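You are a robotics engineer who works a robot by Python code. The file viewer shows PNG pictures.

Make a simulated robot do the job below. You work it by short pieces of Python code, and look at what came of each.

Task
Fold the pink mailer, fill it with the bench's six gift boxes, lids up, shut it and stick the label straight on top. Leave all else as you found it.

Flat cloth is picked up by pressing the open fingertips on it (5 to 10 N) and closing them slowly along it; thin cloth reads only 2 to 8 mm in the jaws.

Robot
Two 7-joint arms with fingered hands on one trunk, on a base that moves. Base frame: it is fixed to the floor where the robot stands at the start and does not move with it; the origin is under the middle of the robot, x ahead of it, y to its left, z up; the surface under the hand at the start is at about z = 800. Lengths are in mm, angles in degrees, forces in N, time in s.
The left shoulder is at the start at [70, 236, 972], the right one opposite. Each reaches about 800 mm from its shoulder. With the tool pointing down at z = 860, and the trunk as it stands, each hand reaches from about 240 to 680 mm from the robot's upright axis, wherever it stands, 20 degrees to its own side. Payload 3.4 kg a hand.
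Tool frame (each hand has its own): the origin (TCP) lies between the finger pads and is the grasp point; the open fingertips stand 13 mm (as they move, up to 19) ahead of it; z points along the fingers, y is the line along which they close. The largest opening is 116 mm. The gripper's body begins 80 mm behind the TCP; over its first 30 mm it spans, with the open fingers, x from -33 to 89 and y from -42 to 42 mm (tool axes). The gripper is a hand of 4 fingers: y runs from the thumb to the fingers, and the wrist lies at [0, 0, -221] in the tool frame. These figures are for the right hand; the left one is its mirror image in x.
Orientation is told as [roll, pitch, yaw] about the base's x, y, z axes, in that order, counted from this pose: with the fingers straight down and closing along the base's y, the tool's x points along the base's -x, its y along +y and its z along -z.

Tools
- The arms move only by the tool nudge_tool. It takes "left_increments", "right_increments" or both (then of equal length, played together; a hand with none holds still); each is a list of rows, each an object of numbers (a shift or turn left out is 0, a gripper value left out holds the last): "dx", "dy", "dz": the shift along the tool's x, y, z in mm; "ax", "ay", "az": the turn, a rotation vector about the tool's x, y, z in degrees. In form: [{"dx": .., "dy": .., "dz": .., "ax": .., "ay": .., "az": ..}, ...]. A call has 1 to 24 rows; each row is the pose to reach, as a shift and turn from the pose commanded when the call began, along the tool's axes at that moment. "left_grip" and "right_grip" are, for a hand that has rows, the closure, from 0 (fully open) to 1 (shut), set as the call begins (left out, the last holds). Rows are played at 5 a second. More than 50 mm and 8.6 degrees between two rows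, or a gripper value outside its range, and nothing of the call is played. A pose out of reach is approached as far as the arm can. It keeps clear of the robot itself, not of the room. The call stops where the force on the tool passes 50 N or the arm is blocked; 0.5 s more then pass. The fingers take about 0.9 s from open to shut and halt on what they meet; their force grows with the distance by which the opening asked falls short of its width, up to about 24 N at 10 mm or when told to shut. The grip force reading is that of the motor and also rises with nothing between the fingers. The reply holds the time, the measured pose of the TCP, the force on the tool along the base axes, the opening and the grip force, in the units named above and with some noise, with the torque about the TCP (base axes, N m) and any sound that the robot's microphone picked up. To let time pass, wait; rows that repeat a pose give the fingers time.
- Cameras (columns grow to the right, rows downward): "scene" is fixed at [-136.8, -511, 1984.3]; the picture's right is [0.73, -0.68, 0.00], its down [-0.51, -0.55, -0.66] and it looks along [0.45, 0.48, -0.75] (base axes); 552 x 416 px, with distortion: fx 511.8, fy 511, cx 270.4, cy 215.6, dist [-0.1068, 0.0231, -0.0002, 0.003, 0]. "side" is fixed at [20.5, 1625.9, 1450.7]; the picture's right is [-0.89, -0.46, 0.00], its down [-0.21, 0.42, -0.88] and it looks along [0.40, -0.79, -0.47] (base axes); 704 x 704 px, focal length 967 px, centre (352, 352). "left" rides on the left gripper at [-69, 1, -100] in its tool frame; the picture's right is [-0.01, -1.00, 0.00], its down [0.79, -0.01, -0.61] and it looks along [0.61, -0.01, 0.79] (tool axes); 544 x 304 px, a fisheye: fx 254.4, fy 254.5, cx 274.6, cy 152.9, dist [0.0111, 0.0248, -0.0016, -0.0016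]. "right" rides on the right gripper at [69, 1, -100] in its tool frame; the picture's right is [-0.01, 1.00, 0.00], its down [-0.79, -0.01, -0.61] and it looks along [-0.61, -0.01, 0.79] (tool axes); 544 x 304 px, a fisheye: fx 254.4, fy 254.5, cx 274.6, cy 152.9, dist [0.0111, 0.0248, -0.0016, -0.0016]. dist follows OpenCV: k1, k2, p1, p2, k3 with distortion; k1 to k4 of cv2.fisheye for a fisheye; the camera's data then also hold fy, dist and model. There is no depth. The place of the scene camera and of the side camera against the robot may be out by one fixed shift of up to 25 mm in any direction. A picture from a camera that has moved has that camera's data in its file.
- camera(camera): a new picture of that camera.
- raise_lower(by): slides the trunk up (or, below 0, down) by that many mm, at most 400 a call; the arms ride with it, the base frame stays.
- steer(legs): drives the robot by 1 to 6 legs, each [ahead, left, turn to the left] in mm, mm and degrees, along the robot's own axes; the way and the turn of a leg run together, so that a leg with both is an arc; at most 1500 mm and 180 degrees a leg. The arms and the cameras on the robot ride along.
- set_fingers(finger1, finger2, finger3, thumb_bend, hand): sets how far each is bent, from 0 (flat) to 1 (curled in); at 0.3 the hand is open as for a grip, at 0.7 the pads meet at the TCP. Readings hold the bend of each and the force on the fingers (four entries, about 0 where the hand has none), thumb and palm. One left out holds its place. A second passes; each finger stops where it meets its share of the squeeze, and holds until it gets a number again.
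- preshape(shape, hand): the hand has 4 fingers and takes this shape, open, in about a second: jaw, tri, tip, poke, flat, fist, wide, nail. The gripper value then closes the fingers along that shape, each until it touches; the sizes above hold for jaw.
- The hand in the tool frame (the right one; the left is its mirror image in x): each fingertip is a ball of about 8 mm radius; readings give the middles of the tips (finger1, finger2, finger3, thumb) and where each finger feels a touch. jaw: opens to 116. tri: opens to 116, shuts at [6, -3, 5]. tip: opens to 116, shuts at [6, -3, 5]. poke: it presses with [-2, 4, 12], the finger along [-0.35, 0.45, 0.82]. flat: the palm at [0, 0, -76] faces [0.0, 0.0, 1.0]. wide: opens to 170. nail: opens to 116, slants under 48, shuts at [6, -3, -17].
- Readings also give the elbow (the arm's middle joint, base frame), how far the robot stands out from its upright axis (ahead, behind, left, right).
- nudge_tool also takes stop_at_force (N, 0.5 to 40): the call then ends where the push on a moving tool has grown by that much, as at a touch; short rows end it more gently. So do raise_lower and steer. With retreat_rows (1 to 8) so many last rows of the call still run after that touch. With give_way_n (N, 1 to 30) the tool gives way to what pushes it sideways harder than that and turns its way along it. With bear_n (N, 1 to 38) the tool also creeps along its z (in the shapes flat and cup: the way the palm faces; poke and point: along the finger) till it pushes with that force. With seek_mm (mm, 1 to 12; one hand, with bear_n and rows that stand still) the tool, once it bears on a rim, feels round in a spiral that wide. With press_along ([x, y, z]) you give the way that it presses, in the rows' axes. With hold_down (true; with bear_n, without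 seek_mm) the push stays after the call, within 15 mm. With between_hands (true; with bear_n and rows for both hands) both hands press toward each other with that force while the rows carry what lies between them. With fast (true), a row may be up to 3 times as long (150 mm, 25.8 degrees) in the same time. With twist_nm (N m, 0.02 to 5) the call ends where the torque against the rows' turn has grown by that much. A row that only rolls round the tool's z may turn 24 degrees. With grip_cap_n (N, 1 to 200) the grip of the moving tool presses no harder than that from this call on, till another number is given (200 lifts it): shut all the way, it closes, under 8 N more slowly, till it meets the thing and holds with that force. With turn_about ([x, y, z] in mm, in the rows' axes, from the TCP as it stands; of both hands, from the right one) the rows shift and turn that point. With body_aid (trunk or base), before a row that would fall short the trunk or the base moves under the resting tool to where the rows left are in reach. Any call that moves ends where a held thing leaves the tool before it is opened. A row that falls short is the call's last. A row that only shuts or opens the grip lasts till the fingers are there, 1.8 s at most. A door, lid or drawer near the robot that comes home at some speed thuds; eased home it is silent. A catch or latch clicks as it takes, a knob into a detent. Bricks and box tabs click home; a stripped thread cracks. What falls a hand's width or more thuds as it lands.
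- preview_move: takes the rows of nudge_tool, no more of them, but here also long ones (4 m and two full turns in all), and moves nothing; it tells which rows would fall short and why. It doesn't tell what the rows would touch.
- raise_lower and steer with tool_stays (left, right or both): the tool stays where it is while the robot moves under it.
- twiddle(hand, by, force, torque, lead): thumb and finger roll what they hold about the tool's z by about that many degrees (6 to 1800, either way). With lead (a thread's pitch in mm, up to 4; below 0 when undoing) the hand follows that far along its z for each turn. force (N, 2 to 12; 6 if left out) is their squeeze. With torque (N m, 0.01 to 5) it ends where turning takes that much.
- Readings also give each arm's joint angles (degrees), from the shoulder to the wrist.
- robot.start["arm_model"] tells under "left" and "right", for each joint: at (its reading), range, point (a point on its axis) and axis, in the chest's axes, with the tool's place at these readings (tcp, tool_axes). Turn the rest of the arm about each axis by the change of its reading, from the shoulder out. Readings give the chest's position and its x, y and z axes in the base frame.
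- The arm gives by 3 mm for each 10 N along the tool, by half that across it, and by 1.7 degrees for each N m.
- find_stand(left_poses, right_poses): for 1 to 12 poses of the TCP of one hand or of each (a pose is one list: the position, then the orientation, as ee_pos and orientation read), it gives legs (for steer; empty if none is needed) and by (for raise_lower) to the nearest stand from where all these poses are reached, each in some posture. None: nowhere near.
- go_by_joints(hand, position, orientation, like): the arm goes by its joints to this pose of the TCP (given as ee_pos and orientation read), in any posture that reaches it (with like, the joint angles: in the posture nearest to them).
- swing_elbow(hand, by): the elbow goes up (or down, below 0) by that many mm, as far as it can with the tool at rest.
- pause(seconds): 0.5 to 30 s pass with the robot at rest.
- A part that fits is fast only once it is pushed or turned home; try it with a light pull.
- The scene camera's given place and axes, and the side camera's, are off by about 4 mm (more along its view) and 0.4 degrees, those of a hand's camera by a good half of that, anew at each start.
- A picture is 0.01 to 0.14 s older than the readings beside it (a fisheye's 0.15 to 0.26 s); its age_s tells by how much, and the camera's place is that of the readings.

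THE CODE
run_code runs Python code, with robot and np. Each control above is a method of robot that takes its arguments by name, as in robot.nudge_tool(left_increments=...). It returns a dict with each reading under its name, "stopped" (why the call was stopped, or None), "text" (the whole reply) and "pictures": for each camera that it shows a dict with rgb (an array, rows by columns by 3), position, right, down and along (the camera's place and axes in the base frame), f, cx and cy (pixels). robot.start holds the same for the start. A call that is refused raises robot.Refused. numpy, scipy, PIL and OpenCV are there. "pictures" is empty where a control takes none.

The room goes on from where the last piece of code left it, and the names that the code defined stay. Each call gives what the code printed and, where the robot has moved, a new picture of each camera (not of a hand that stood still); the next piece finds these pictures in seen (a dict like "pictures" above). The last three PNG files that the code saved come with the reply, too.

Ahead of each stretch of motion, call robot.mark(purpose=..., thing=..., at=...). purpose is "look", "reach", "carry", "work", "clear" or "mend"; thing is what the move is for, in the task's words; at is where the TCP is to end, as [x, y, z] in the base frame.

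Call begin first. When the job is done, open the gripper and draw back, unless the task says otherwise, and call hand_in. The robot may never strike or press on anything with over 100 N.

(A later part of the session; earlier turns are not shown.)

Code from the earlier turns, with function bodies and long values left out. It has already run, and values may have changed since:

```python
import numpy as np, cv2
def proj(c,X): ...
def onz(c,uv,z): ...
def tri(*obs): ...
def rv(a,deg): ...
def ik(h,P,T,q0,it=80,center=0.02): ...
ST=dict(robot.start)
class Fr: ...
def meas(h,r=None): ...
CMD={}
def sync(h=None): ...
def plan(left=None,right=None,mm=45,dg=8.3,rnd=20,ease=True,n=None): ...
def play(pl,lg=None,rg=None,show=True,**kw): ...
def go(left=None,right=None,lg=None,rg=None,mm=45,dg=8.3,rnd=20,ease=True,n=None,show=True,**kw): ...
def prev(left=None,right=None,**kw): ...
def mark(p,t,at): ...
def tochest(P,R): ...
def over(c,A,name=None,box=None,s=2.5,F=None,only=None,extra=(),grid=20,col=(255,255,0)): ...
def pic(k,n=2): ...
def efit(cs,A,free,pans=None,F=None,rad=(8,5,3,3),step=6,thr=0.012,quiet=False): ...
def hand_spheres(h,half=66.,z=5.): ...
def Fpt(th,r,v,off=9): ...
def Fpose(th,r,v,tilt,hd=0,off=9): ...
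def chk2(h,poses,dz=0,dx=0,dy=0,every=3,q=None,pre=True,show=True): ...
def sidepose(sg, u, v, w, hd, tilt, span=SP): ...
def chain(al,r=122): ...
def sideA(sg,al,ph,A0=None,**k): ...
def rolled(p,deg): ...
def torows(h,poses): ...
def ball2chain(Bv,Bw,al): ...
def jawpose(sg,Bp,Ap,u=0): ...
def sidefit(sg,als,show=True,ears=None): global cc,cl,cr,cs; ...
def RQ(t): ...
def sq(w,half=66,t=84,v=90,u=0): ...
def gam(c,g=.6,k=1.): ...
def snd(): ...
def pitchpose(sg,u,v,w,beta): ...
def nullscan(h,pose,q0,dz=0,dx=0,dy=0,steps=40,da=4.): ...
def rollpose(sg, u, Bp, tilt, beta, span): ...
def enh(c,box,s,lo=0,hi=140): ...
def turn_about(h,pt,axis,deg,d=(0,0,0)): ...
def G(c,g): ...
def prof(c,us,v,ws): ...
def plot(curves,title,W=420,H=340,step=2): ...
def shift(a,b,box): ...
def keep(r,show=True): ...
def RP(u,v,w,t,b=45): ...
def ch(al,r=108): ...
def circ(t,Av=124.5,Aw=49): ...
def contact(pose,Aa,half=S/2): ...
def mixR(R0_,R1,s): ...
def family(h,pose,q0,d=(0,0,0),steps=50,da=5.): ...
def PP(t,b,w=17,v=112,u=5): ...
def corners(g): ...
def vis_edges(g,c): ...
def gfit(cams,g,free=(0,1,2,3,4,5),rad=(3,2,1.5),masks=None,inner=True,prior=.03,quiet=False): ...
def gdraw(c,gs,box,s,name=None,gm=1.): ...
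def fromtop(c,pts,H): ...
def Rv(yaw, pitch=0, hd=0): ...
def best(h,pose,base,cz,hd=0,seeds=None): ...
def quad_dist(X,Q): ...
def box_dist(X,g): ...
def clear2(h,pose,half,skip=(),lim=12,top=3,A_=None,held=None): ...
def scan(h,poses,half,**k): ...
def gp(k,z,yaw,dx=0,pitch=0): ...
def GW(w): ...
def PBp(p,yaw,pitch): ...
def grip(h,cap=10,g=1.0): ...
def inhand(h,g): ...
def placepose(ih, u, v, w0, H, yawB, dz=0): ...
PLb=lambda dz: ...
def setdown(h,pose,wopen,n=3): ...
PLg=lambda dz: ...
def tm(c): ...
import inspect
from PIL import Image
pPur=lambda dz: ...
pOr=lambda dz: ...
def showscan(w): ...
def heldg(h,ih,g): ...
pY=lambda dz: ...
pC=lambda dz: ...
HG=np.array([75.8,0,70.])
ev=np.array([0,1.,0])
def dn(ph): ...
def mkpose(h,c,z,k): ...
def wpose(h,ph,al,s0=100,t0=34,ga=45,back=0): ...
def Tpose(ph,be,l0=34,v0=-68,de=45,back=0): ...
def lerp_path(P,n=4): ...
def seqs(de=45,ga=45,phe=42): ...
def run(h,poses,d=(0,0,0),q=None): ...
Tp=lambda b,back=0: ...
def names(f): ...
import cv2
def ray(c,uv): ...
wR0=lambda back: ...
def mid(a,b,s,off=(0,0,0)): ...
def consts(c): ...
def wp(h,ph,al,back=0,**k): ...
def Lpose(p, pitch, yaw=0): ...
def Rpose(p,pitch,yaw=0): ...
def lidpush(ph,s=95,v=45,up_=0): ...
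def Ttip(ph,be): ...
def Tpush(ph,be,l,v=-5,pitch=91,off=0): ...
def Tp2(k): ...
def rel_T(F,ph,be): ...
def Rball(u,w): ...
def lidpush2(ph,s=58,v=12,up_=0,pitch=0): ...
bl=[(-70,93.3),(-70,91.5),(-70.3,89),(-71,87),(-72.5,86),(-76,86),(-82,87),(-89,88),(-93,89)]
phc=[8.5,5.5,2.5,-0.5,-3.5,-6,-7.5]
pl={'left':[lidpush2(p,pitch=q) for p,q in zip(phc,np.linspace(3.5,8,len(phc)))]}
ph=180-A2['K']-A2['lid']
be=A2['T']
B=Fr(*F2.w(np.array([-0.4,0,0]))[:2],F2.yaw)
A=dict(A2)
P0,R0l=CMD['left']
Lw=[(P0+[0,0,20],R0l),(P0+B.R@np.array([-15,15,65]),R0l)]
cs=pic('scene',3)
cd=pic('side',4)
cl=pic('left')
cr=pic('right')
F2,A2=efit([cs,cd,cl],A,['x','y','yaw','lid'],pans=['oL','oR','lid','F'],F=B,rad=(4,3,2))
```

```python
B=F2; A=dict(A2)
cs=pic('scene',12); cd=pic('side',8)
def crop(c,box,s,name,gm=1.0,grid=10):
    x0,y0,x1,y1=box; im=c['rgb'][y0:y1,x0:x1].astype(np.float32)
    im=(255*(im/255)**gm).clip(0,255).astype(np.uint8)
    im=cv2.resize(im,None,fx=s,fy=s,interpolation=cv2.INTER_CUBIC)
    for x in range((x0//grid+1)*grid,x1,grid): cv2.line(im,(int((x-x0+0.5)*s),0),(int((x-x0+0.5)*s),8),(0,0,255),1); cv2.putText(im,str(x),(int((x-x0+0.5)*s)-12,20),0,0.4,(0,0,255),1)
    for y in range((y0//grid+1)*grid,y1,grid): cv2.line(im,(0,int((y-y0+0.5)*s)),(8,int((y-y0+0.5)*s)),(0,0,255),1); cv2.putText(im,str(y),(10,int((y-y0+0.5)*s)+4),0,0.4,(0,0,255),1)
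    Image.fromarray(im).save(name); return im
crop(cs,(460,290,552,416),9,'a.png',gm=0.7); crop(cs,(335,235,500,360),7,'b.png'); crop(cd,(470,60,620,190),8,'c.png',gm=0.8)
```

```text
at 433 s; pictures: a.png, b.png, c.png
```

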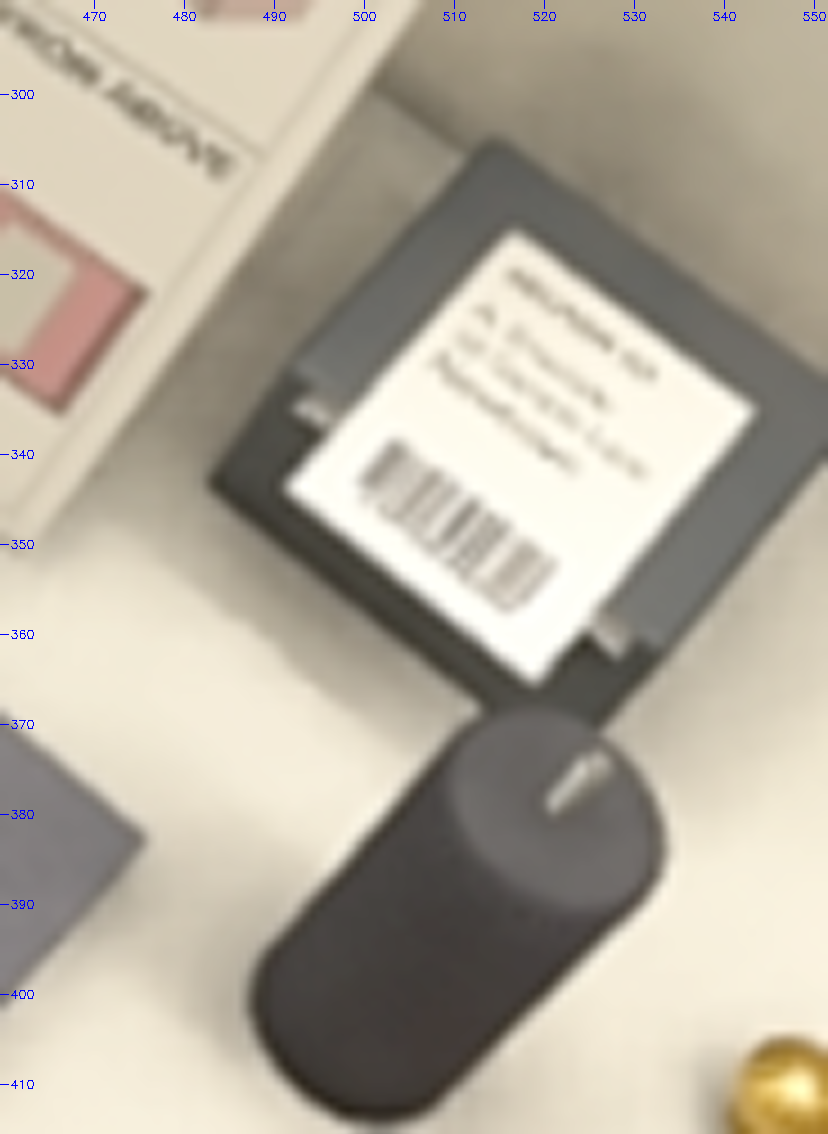

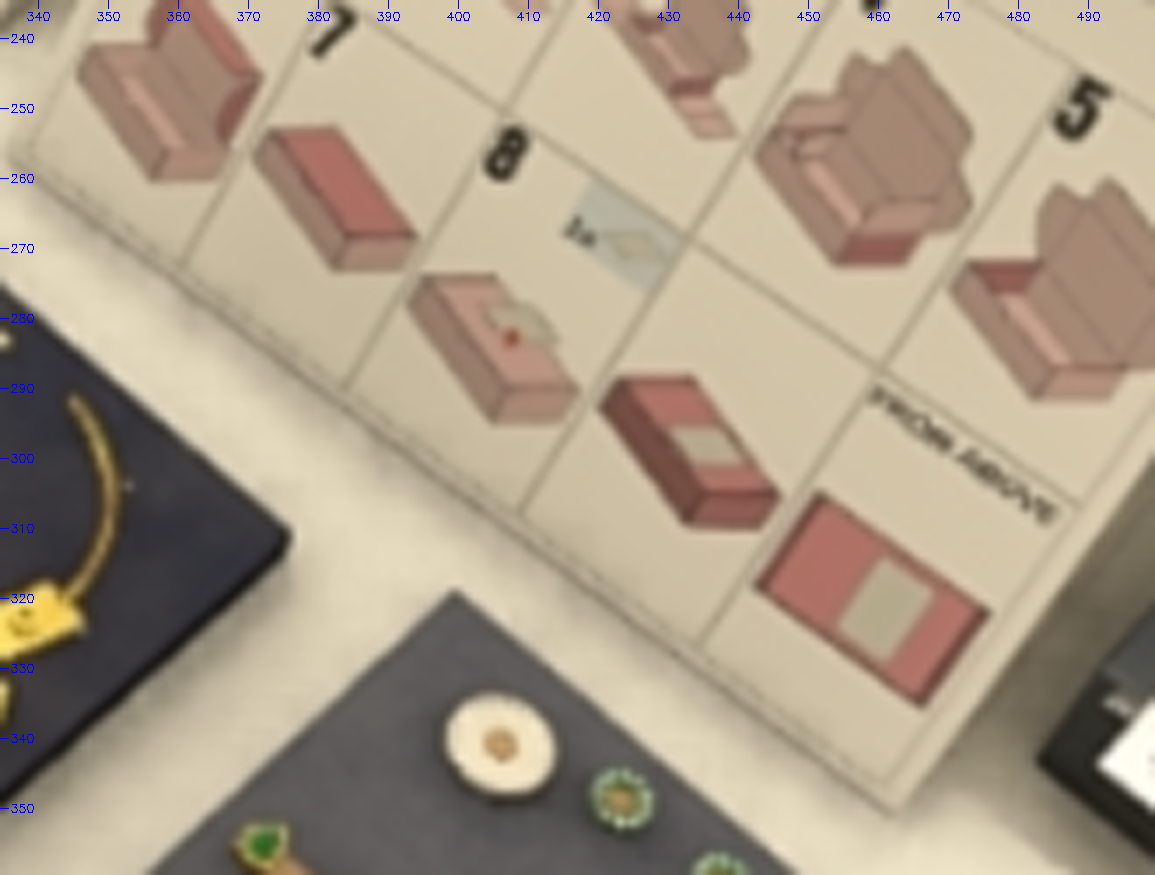

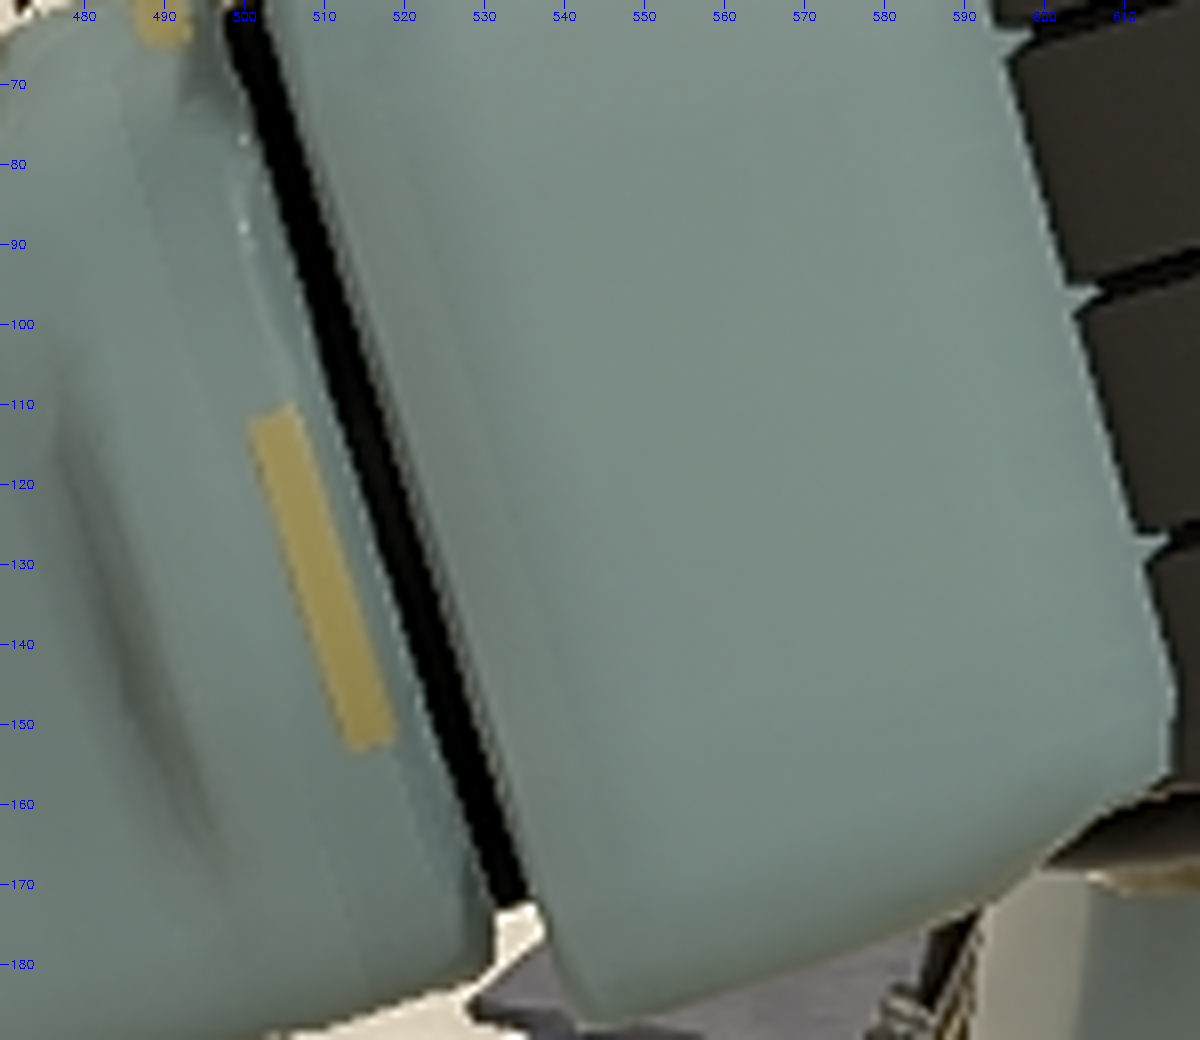

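```python
def vert(c,pb,pt):
    b=onz(c,pb,800); zs=np.arange(800,1000,0.5); e=[np.linalg.norm(proj(c,np.r_[b[:2],z])-pt) for z in zs]; i=int(np.argmin(e)); return b.round(1),zs[i],round(e[i],2)
print('block',vert(cs,(482.4,343.3),(491.5,330.7)))
print('cyl',vert(cs,(500,401.5),(521.5,379.3)),vert(cs,(500,401.5),(525.8,374)))
for z in (855,865,875):
    L=onz(cs,np.array([(516.6,315),(543.7,335),(519,365.7),(490.8,343.8)]),z); K=onz(cs,np.array([(514.6,304.7),(491.5,330.7),(533,362)]),z)
    print(z,L.round(1).tolist(),[round(np.linalg.norm(L[i]-L[(i+1)%4]),1) for i in range(4)],np.degrees(np.arctan2(*(L[0]+L[1]-L[2]-L[3])[1::-1])).round(1),'\n   blk',K.round(1).tolist())
r0=onz(cs,(509.3,375),vert(cs,(500,401.5),(521.5,379.3))[1]); r1=onz(cs,(533.7,384),vert(cs,(500,401.5),(521.5,379.3))[1]); print('cyl dia',np.linalg.norm(r0-r1))
src=np.float32([(442.5,318),(451.8,305),(475.7,322),(466,335.5)])
H=cv2.getPerspectiveTransform(src,np.float32([(100,400),(100,100),(568,100),(568,400)]))
im=cv2.warpPerspective(cs['rgb'],H,(668,500),flags=cv2.INTER_CUBIC); Image.fromarray(im).save('a.png')
print('card',onz(cs,(336,258),803),onz(cs,(462,351.5),803), vert(cs,(462,351.5),(529.5,256.5)))
```

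```text
block (array([ 677.6, -455.7,  800. ]), np.float64(867.5), np.float64(0.33))
cyl (array([ 575.2, -570.5,  800. ]), np.float64(931.5), np.float64(0.57)) (array([ 575.2, -570.5,  800. ]), np.float64(957.5), np.float64(0.14))
855 [[773.3, -477.7, 855.0], [771.8, -556.1, 855.0], [652.7, -553.6, 855.0], [653.9, -474.0, 855.0]] [np.float64(78.4), np.float64(119.2), np.float64(79.6), np.float64(119.4)] -1.5 
   blk [[797.0, -458.2, 855.0], [686.7, -455.8, 855.0], [685.9, -573.1, 855.0]]
865 [[765.3, -478.0, 865.0], [763.8, -555.7, 865.0], [645.7, -553.3, 865.0], [646.9, -474.3, 865.0]] [np.float64(77.8), np.float64(118.1), np.float64(78.9), np.float64(118.4)] -1.5 
   blk [[788.8, -458.7, 865.0], [679.4, -456.3, 865.0], [678.6, -572.6, 865.0]]
875 [[757.2, -478.4, 875.0], [755.8, -555.4, 875.0], [638.8, -552.9, 875.0], [640.0, -474.7, 875.0]] [np.float64(77.1), np.float64(117.0), np.float64(78.2), np.float64(117.3)] -1.5 
   blk [[780.6, -459.2, 875.0], [672.2, -456.9, 875.0], [671.4, -572.1, 875.0]]
cyl dia 53.543154275243644
card [604.15042621 -16.74493373 803.        ] [ 618.10982268 -431.70146265  803.        ] (array([ 620. , -431.5,  800. ]), np.float64(999.5), np.float64(68.34))
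at 433 s; pictures: a.png
```

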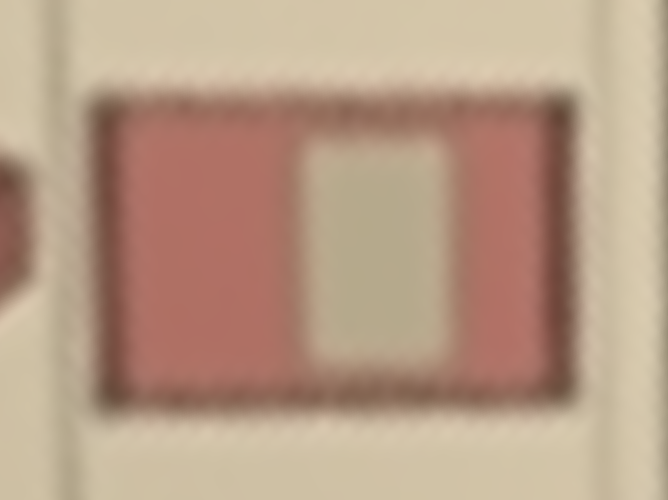

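```python
def Hlab(psi,th,roll=0):
    p,t=np.radians([psi,th]); z=np.array([np.cos(t)*np.cos(p),np.cos(t)*np.sin(p),-np.sin(t)]); x=np.array([-np.sin(p),np.cos(p),0])
    R=np.c_[x,np.cross(z,x),z]; return rv(z,roll)@R if roll else R
sync(); P0,R0r=CMD['right']
RH=Hlab(-14.5,20)
Rw=[(P0+B.R@np.array([-18,-12,45]),mixR(R0r,RH,0.1)),(np.array([510,660,990.]),mixR(R0r,RH,0.55)),(np.array([585,560,995.]),RH)]
plR=plan(right=Rw,mm=30,dg=7.5); print(len(plR['right']))
showscan(scan('right',plR['right'],22,lim=40))
print(robot.preview_move(right_increments=torows('right',plR['right']))['text'][:300])
e,m,s6,o=run('right',plR['right']); print(e,m,s6,[x[2].round().astype(int).tolist() for x in o[1::3]])
dB=np.array([-52,-1000,0.])
e,m,s6,o2=run('right',lerp_path([(Rw[-1][0]+dB,RH),(np.array([600,-490,890.]),Hlab(-16.5,20)),(np.array([655,-504,868.]),Hlab(-16.5,20))],4),dB,q=o[-1][2]) if False else (0,0,0,0)
q=o[-1][2]
for P,R in lerp_path([(Rw[-1][0]+dB,RH),(np.array([600,-490,890.]),Hlab(-16.5,20)),(np.array([655,-504,868.]),Hlab(-16.5,20))],3):
    q,e,m=ik('right',*tochest(P-dB,R),q,it=25,center=0.01); print(q.round(),round(e,2),round(m))
print(ST['stands out'],meas('left')[0],ST['left_elbow'])
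```

```text
15
{'F': (26.0, 'th_0', 0), 'T': (30.6, 'th_0', 0), 'lid': (30.6, 'th_0', 0)}
every row is in reach
right fingertips at the last pose, as now bent (base frame): [[601.0, 576.0, 1011.0], [591.0, 539.0, 1011.0], [578.0, 543.0, 974.0], [588.0, 578.0, 973.0]]
5.214825934324011e-13 23.309948638029127 60.51383014836966 [[-2, 19, -74, 97, -91, -74, 21], [-6, 22, -65, 106, -87, -72, 35], [-9, 24, -54, 114, -77, -69, 47], [-10, 25, -43, 119, -63, -65, 58], [-9, 26, -32, 121, -46, -61, 65]]
[ -6.  25. -29. 111. -45. -55.  71.] 0.0 33
[ -3.  24. -28. 101. -47. -49.  77.] 0.0 43
[  1.  22. -28.  89. -51. -43.  83.] 0.0 45
[  5.  21. -28.  83. -52. -41.  85.] 0.0 44
[  8.  19. -28.  77. -53. -39.  86.] 0.0 42
[ 12.  18. -28.  71. -55. -36.  89.] 0.0 41
[531.0, 263.0, 359.0, 351.0] [575.5 814.3 942.4] [386.7, 1070.3, 1205.7]
at 433 s; pictures: scene, side
```

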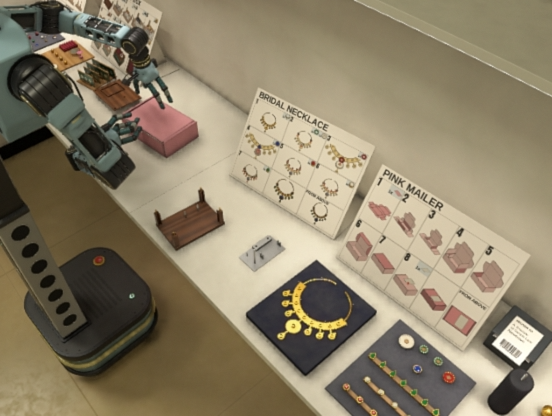

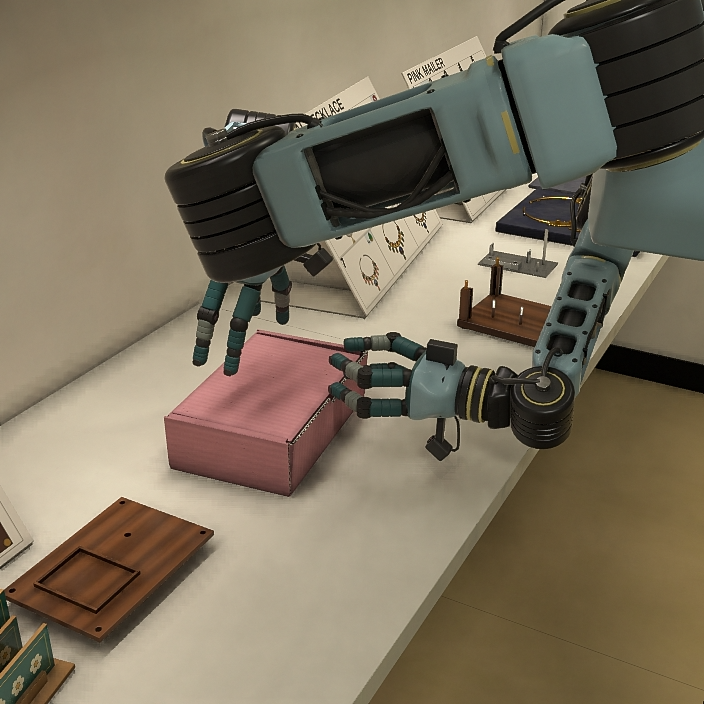

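```python
mark('reach','label',Rw[-1][0])
r=play(plR,rg=GW(30),show=False); sync()
print(r['stopped'],CMD['right'][0],ST['right_joint angles'],ST['right_elbow'])
mark('reach','label',Rw[-1][0]+dB)
r=keep(robot.steer(legs=[[-80,-1000,0]])); sync()
print(r['stopped'],ST['robot x, y, heading'],CMD['right'][0],CMD['left'][0])
cs=pic('scene',4); cd=pic('side',4); cl=pic('left',4); cr=pic('right',4)
Image.fromarray(np.vstack([cr['rgb'],cl['rgb']])).resize((1088,1216),Image.LANCZOS).save('h.png')
```

```text
None [583.4 562.6 993.5] [14.8, 46.1, -57.8, 120.7, -33.9, -76.6, 88.0] [224.7, 353.0, 1109.8]
t=442.7 stop=None
  l pos [514.3, -202.1, 941.4] ori [0.1, 8.0, -174.7] F [-0.4, 0.7, -0.2] w 115.0 gf 0.0
  r pos [523.0, -453.1, 992.9] ori [69.6, 0.0, -104.8] F [0.0, 0.4, 0.9] w 30.2 gf 0.1
None [16.7, -242.2, 0.9] [ 523.  -453.1  992.9] [ 514.3 -202.1  941.4]
at 443 s; pictures: scene, right, left, side, h.png
```

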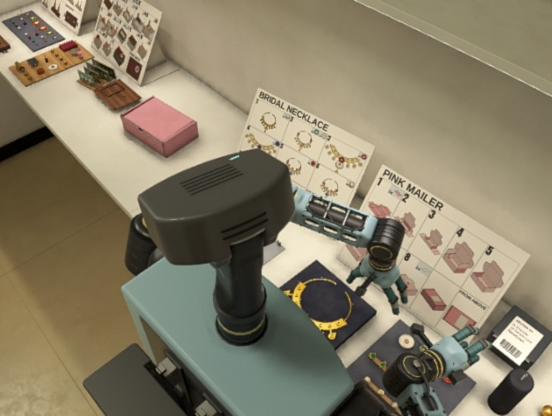

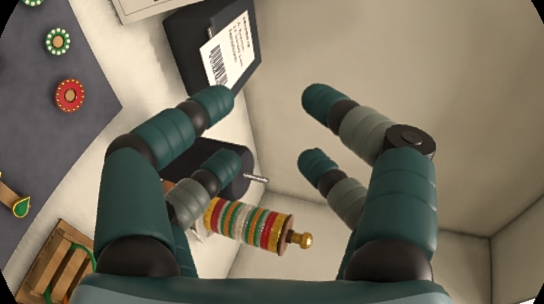

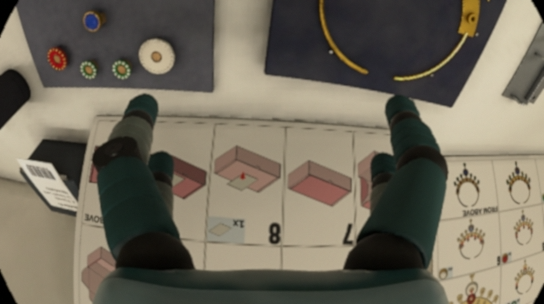

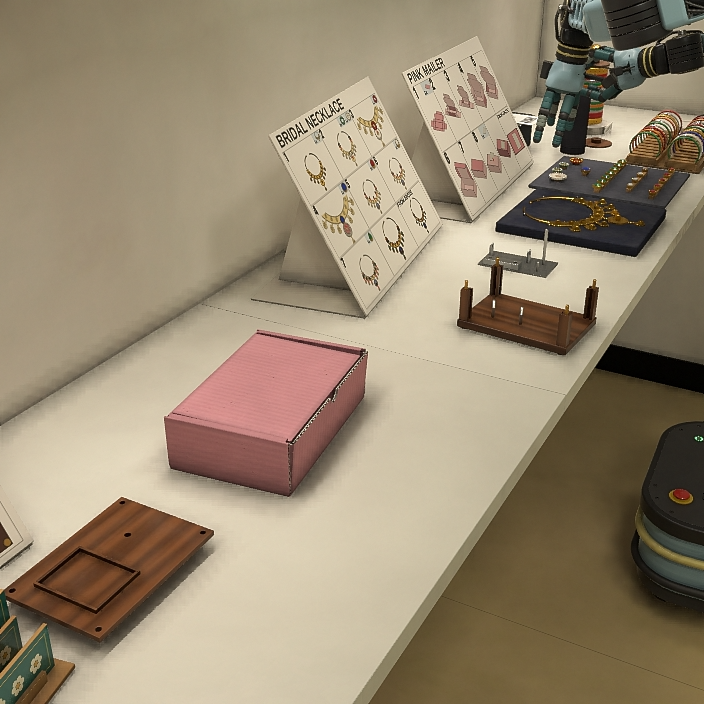

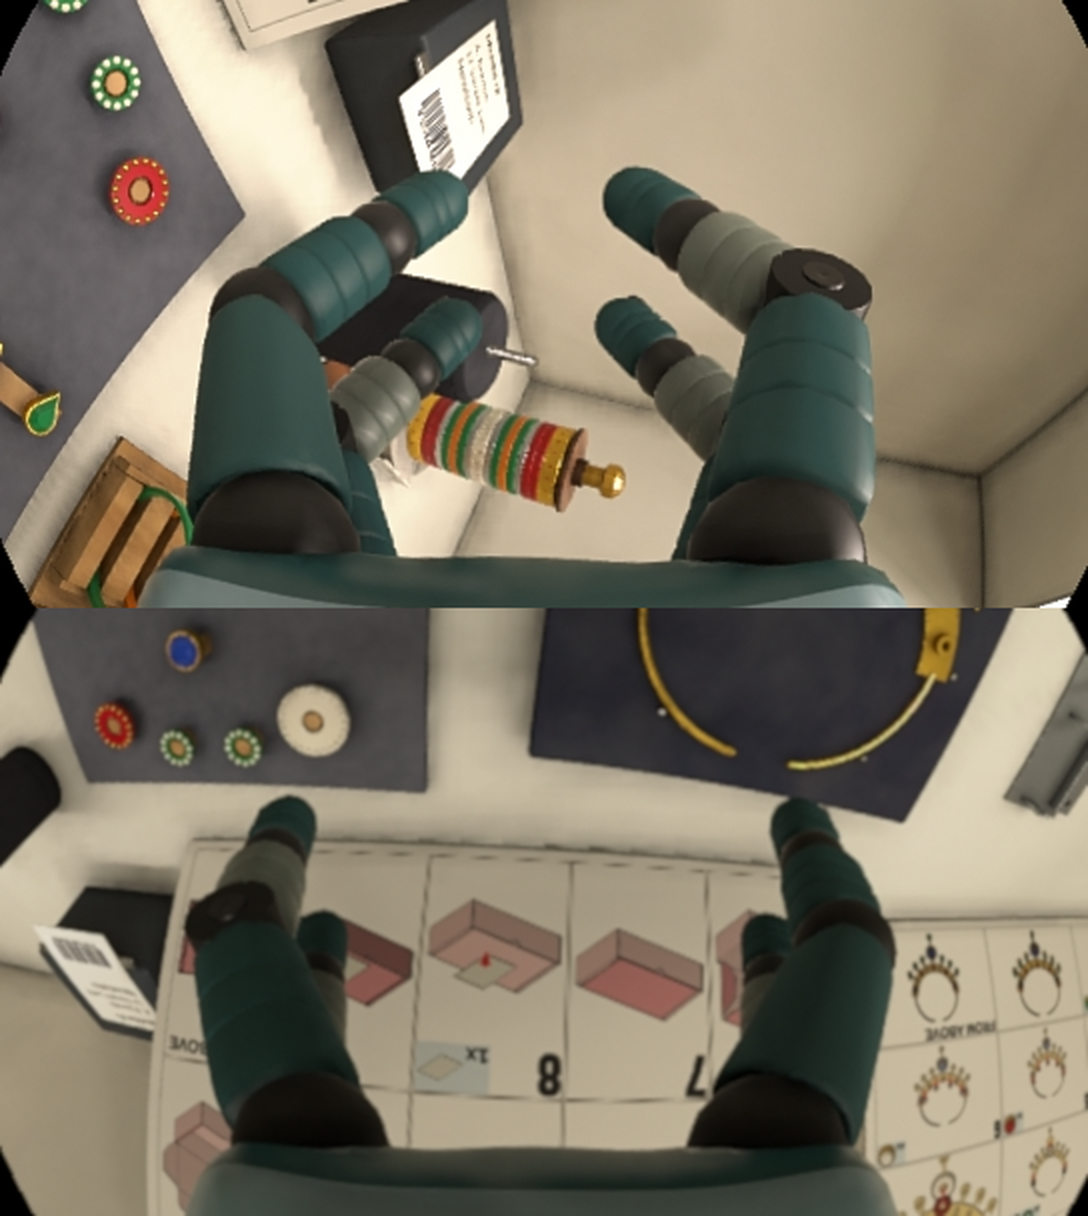

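```python
crop(cr,(150,0,280,115),8,'a.png',gm=0.8); crop(cl,(0,130,110,230),8,'b.png',gm=0.8); crop(cs,(475,295,552,400),9,'c.png',gm=0.8)
print(names(tri)[:1500])
```

```text
44 RESUME 0 ; 45 0 (np) ; LOAD_ATTR 2 (zeros) ; PUSH_NULL PUSH_NULL ; LOAD_CONST ((3, 3)) ; CALL CALL 1 ; STORE_FAST 1 (A) ; LOAD_GLOBAL 0 (np) ; LOAD_ATTR 2 (zeros) ; PUSH_NULL PUSH_NULL ; LOAD_CONST 2 (3) ; CALL CALL 1 ; STORE_FAST 2 (b) ; BUILD_LIST BUILD_LIST 0 ; STORE_FAST 3 (L) ; 46 0 (obs) ; GET_ITER GET_ITER ; L1: (to L2) ; UNPACK_SEQUENCE UNPACK_SEQUENCE 2 ; STORE_FAST_STORE_FAST (c, uv) ; 47 + NULL) ; LOAD_FAST_LOAD_FAST (c, uv) ; CALL CALL 2 ; LOAD_CONST 3 (0) ; BINARY_SUBSCR BINARY_SUBSCR ; STORE_FAST 6 (v) ; LOAD_GLOBAL 0 (np) ; LOAD_ATTR 6 (eye) ; PUSH_NULL PUSH_NULL ; LOAD_CONST 2 (3) ; CALL CALL 1 ; LOAD_GLOBAL 0 (np) ; LOAD_ATTR 8 (outer) ; PUSH_NULL PUSH_NULL ; LOAD_FAST_LOAD_FAST (v, v) ; CALL CALL 2 ; BINARY_OP 10 (-) ; STORE_FAST_LOAD_FAST (M, A) ; LOAD_FAST 7 (M) ; BINARY_OP 13 (+=) ; STORE_FAST_LOAD_FAST (A, b) ; LOAD_FAST_LOAD_FAST (M, c) ; LOAD_CONST 4 ('position') ; BINARY_SUBSCR BINARY_SUBSCR ; BINARY_OP 4 (@) ; BINARY_OP 13 (+=) ; STORE_FAST_LOAD_FAST (b, L) ; LOAD_ATTR + NULL|self) ; LOAD_FAST_LOAD_FAST (M, c) ; LOAD_CONST 4 ('position') ; BINARY_SUBSCR BINARY_SUBSCR ; BUILD_TUPLE BUILD_TUPLE 2 ; CALL CALL 1 ; POP_TOP POP_TOP ; JUMP_BACKWARD (to L1) ; 46 L2: END_FOR ; POP_TOP POP_TOP ; 48 0 (np) ; LOAD_ATTR 12 (linalg) ; LOAD_ATTR + NULL|self) ; LOAD_FAST_LOAD_FAST (A, b) ; CALL CALL 2 ; STORE_FAST 8 (X) ; 49 (X, L) ; GET_ITER GET_ITER ; LOAD_FAST_AND_CLEAR 7 (M) ; LOAD_FAST_AND_CLEAR 9 (p) ; SWAP SWAP 3 ; L3: BUILD_LIST 0 ; SWAP SWAP 2 ; GET_ITER
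at 443 s; pictures: a.png, b.png, c.png
```

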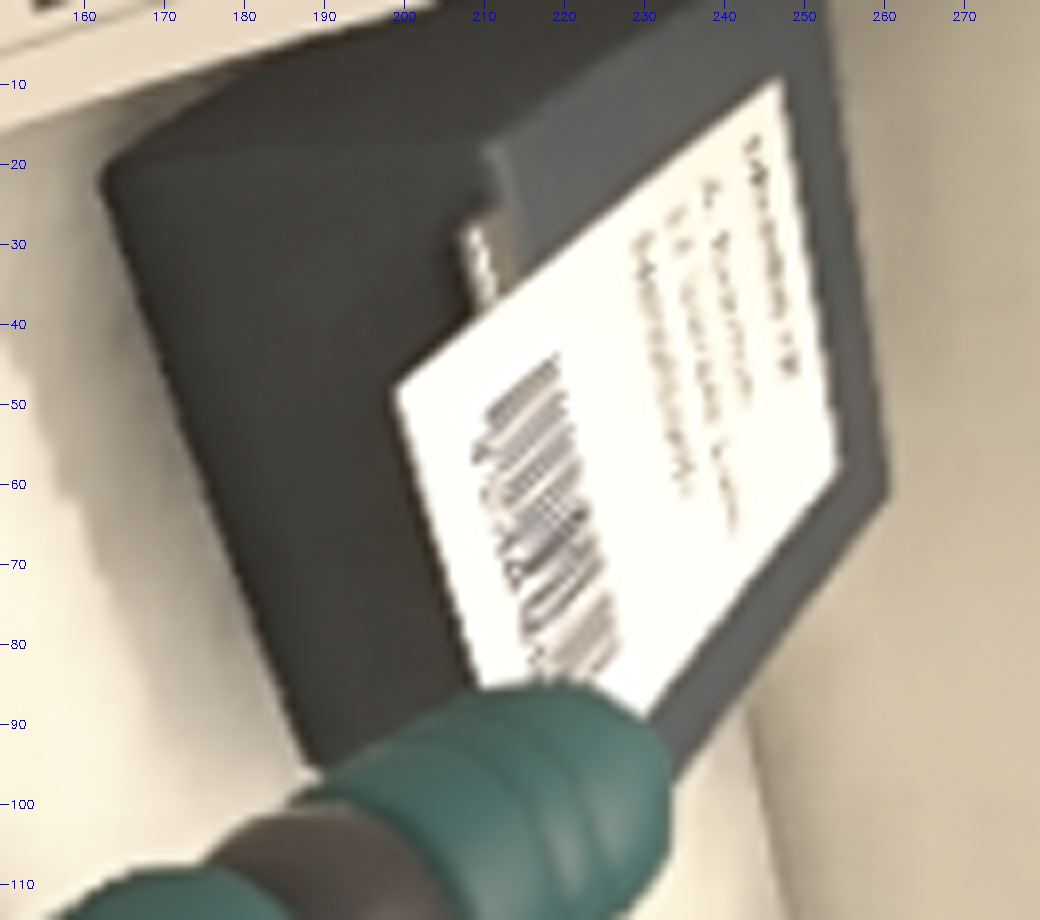

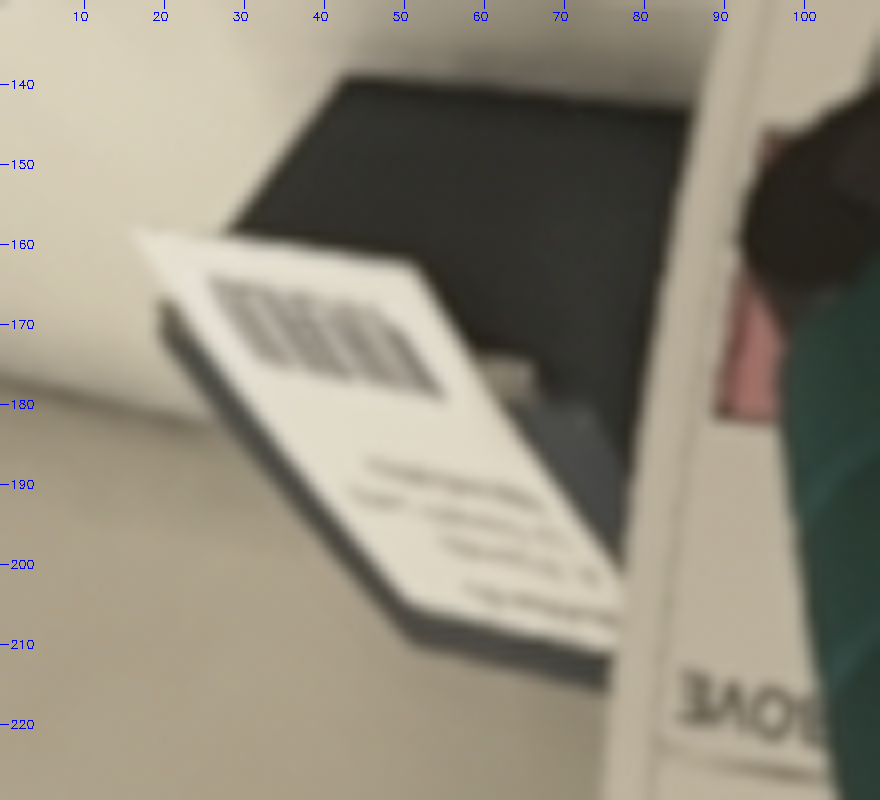

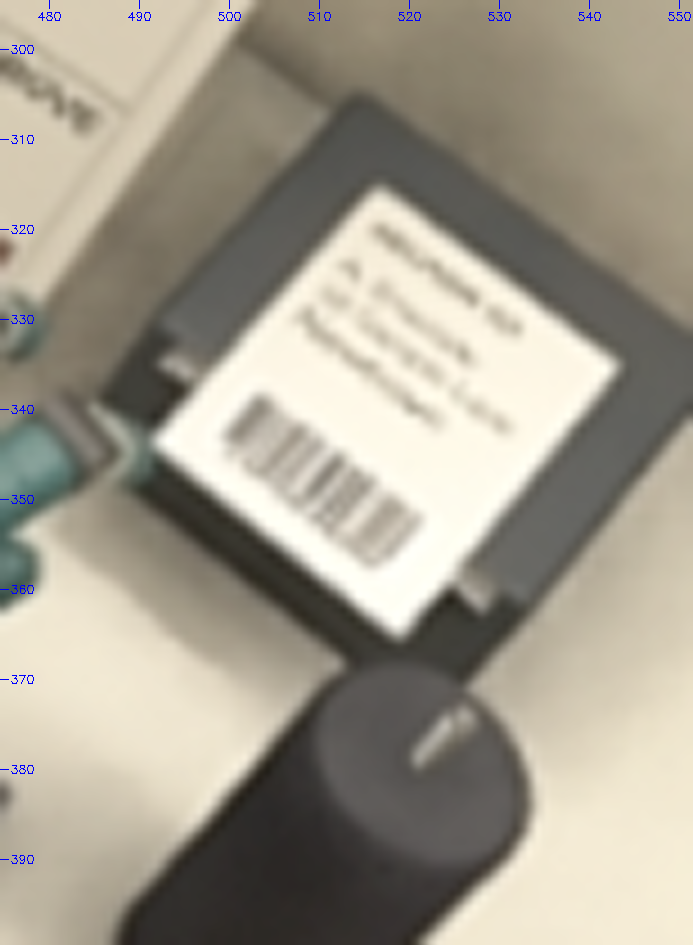

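```python
for n,o in dict(FL=[(cs,(491.2,343.6)),(cr,(198.8,48.2)),(cl,(51.3,162.5))],FLh=[(cr,(198.8,48.2)),(cl,(51.3,162.5))],FR=[(cs,(519.2,365.5)),(cl,(16,158.3))],RL=[(cs,(516.7,315.1)),(cr,(246.8,9.3))],RR=[(cs,(543.6,335.1)),(cr,(254.5,58)),(cl,(50.5,204.7))],
   blkTL=[(cs,(491.7,330.7)),(cr,(210.5,17)),(cl,(73,180))],bar=[(cs,(492.5,334.8)),(cr,(207,28)),(cl,(66,174.3))],pin=[(cs,(526,374)),(cr,(267.5,180.3))],pinb=[(cs,(520.7,379.5)),(cr,(244,175.5))]).items():
    print(n,tri(o))
print(onz(cr,(162,21.5),800),onz(cl,(42.5,139),800))
```

```text
Traceback (most recent call last):
  File "code270", line 4, in <module>
    print(n,tri(o))
            ~~~^^^
ValueError: too many values to unpack (expected 2)
at 443 s; pictures: none, as the robot has not moved
```

```python
for n,o in dict(FL=[(cs,(491.2,343.6)),(cr,(198.8,48.2)),(cl,(51.3,162.5))],FLh=[(cr,(198.8,48.2)),(cl,(51.3,162.5))],FR=[(cs,(519.2,365.5)),(cl,(16,158.3))],RL=[(cs,(516.7,315.1)),(cr,(246.8,9.3))],RR=[(cs,(543.6,335.1)),(cr,(254.5,58)),(cl,(50.5,204.7))],
   blkTL=[(cs,(491.7,330.7)),(cr,(210.5,17)),(cl,(73,180))],bar=[(cs,(492.5,334.8)),(cr,(207,28)),(cl,(66,174.3))],pin=[(cs,(526,374)),(cr,(267.5,180.3))],pinb=[(cs,(520.7,379.5)),(cr,(244,175.5))]).items():
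    print(n,tri(*o))
print(onz(cr,(162,21.5),800),onz(cl,(42.5,139),800))
```

```text
FL (array([ 642.55538419, -475.41064221,  869.5416339 ]), [2.0217731457451804, 1.3605603763490115, 0.9657949727557853])
FLh (array([ 640.03975517, -474.12724363,  870.37252006]), [0.3551338204272056, 0.3551338204274933])
FR (array([ 642.39052373, -553.22907523,  870.46303141]), [0.2832757350776079, 0.2832757350777358])
RL (array([ 762.16783309, -478.78892583,  868.29048381]), [0.4409261860805028, 0.44092618608059325])
RR (array([ 755.44488559, -555.93372397,  872.21457659]), [1.7505698737490798, 1.4837065977144286, 1.3497637111895957])
blkTL (array([ 676.6304392 , -456.40159024,  867.9760369 ]), [0.9524638715477084, 1.4820636663985058, 1.20098622629086])
bar (array([ 667.52754758, -464.62511485,  867.17955006]), [1.849563806829618, 1.1474123910656184, 1.3784576441003606])
pin (array([ 569.68173784, -571.325394  ,  961.85402195]), [2.262467906558665, 2.262467906558958])
pinb (array([ 567.39985051, -570.58134316,  937.05755203]), [1.7594703287078726, 1.7594703287077476])
[ 670.77383141 -453.82982185  800.        ] [ 671.70564417 -571.31003885  800.        ]
at 443 s; pictures: none, as the robot has not moved
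```

```python
CYL=np.array([569,-570.5]); 
CARD2=np.array([[604,-17,803],[618,-432,803],[766,-428,1066],[752,-13,1066.]])
def labclear(pose,half):
    Sx,N=hand_spheres('right',half); X=Sx[:,:3]@pose[1].T+pose[0]; r=Sx[:,3]; out={}
    dh=np.hypot(*(X[:,:2]-CYL).T)
    out['cyl']=np.hypot(np.maximum(dh-27.5,0),np.maximum(X[:,2]-936,0))-r
    out['pin']=np.hypot(np.maximum(dh-3,0),np.maximum(X[:,2]-963,0))-r
    out['bench']=X[:,2]-r-np.where((X[:,0]-r<570)&(X[:,1]+r>-470),822,800)
    bx=lambda lo,hi: np.linalg.norm(np.maximum(np.maximum(np.array(lo)-X,X-np.array(hi)),0),axis=1)-r
    out['block']=bx((672,-573,800),(790,-454,869)); out['bar']=bx((664,-565,863),(675,-463,869))
    out['card']=quad_dist(CARD2,X)-r if quad_dist.__code__.co_varnames[0]!='X' else quad_dist(X,CARD2)-r
    return {k:(round(float(v.min()),1),N[int(v.argmin())]) for k,v in out.items()}
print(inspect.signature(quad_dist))
RG=Hlab(-12,8)
def labpose(depth=10.5,y=-500.5,z=870,back=0,R=RG,x0=640.8):
    c=np.array([x0+depth,y,z]); return (c-R[:,2]*(4.5+back),R)
Rw=[(np.array([575,-470,925.]),Hlab(-13,13)),labpose(back=32)]
for p in lerp_path([CMD['right']]+Rw+[labpose()],3): print(p[0].round(),labclear(p,20))
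prev(right=Rw+[labpose()])
```

```text
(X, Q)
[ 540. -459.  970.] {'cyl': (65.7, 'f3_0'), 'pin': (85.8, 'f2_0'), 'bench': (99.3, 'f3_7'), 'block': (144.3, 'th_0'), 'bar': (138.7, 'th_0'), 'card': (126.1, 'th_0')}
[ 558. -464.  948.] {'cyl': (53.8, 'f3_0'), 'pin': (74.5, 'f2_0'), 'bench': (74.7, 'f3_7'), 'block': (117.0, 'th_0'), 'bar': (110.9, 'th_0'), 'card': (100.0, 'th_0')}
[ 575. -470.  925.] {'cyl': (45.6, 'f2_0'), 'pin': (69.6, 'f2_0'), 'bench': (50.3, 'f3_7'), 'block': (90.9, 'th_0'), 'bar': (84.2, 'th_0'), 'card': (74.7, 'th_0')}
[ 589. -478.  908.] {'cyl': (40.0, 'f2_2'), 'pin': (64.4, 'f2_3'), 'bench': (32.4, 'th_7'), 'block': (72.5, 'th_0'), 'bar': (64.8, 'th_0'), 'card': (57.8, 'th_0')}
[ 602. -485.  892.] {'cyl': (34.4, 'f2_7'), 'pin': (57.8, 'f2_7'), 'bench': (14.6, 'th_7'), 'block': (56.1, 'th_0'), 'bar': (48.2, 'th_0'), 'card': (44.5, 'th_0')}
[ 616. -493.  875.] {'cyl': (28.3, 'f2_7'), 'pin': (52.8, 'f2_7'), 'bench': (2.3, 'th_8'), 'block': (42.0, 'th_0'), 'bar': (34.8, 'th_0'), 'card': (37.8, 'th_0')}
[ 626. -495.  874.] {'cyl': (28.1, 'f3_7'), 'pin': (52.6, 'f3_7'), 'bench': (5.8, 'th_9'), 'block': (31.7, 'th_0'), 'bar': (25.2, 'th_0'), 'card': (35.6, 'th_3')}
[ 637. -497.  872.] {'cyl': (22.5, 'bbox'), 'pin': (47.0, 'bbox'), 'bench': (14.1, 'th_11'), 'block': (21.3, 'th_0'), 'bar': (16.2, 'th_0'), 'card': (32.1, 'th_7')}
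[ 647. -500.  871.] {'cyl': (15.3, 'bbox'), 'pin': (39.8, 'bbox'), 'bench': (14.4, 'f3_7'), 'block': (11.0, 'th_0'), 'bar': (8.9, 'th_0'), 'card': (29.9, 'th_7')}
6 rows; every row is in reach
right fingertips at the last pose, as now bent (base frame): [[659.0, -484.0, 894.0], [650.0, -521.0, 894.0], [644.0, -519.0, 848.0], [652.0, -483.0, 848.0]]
at 443 s; pictures: scene, side
```

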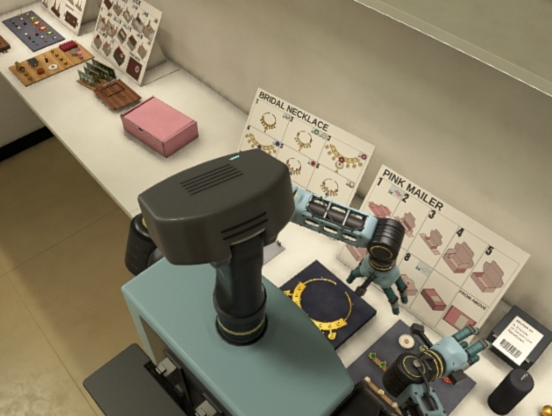

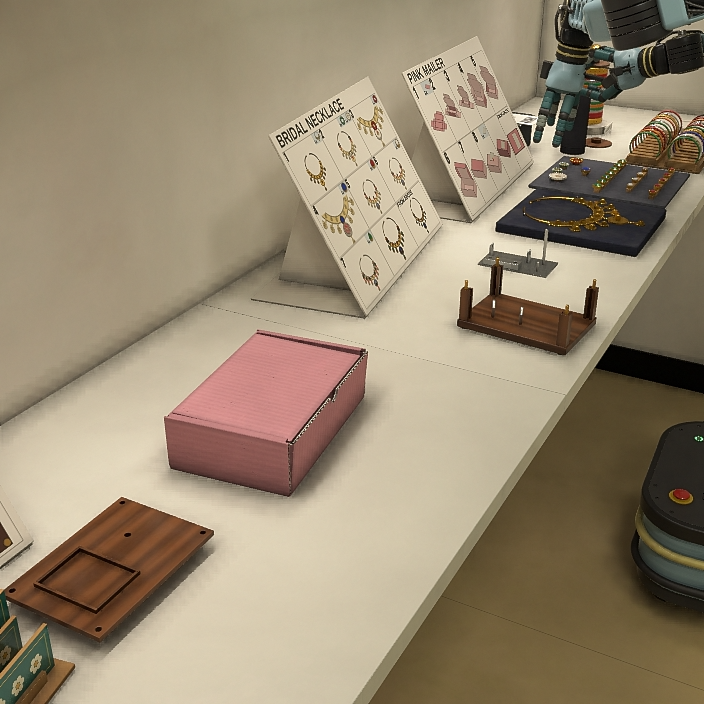

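```python
print('rack corner',onz(cr,(60.5,219),815),onz(cr,(60.5,219),830),onz(cr,(15,300),820), 'side',onz(cd,(627,165),800),onz(cd,(698,174),800))
print('tray corner',onz(cr,(122,107),804),'red jewel',onz(cr,(70,95),810),'green drop',onz(cr,(21,207),815))
crop(cd,(560,80,704,200),8,'a.png')
for P,R in (labpose(back=32),labpose()):
    print((P-221*R[:,2]).round(), proj(cd,P-221*R[:,2]))
```

```text
rack corner [ 438.71736447 -514.96624847  815.        ] [ 439.54333198 -504.43571081  830.        ] [ 353.50392543 -511.3188422   820.        ] side [ 431.46168901 -514.11471081  800.        ] [ 279.77058027 -519.2974063   800.        ]
tray corner [ 566.09806348 -500.02914494  804.        ] red jewel [ 524.9736713  -446.64570846  810.        ] green drop [ 427.65309455 -474.66329875  815.        ]
[ 402. -447.  906.] [640.45981798 126.22404308]
[ 433. -454.  901.] [626.11576329 125.81943901]
at 443 s; pictures: a.png
```

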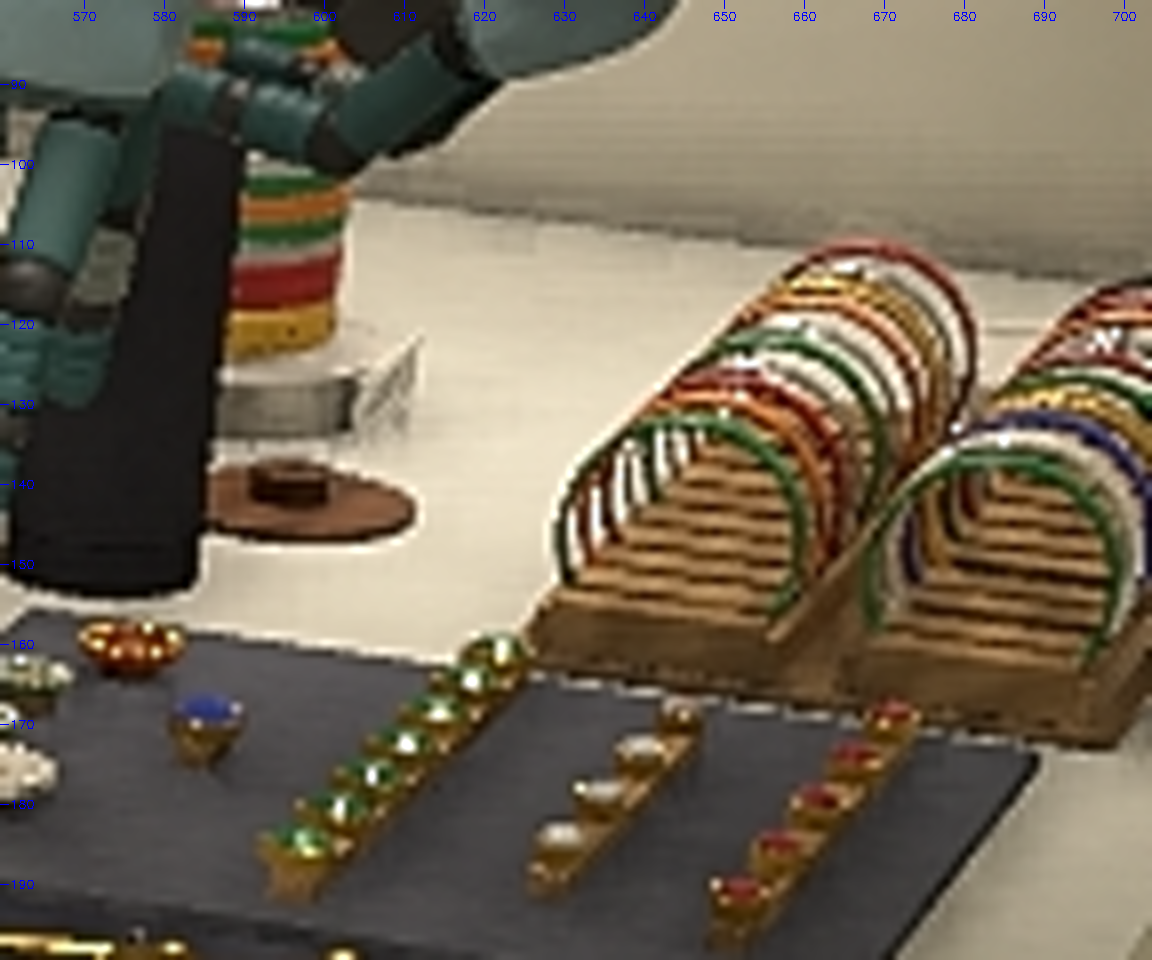

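```python
Rw=[(np.array([580,-470,925.]),Hlab(-13,13)),labpose(back=26,z=870.5)]
mark('reach','label',Rw[-1][0])
r=go(right=Rw,rg=GW(24),mm=22,show=False); sync('right')
print(r['stopped'],CMD['right'][0],Rw[-1][0],ST['right_joint angles'],ST['right_elbow'],ST['right_force'])
cs=pic('scene',4); cl=pic('left',4); cr=pic('right',4)
LAB=np.array([[640.8,-474.3,870],[639,-552.5,870],[757,-555.5,869.5],[759,-477.3,869.5]])
def drawpoly(c,Ps,box,s,name,gm=0.8):
    im=crop(c,box,s,name,gm=gm,grid=20)
    for P in Ps:
        Q=np.vstack([a+(b-a)*np.linspace(0,1,12)[:,None] for a,b in zip(P,np.roll(P,-1,0))]); uv=(proj(c,Q)-box[:2]+0.5)*s
        cv2.polylines(im,[uv.round().astype(np.int32)],False,(255,0,0),1,cv2.LINE_AA)
    Image.fromarray(im).save(name)
drawpoly(cr,[LAB],(150,0,400,230),4,'a.png'); drawpoly(cl,[LAB],(0,90,140,230),6,'b.png')
```

```text
None [ 619.8 -497.4  874.1] [ 621.75683577 -494.22040659  874.74477958] [22.6, 31.0, -63.4, 69.8, -63.5, -53.6, 122.7] [201.2, -595.7, 1084.0] [0.2, 0.6, 0.1]
at 445 s; pictures: scene, right, side, a.png, b.png
```

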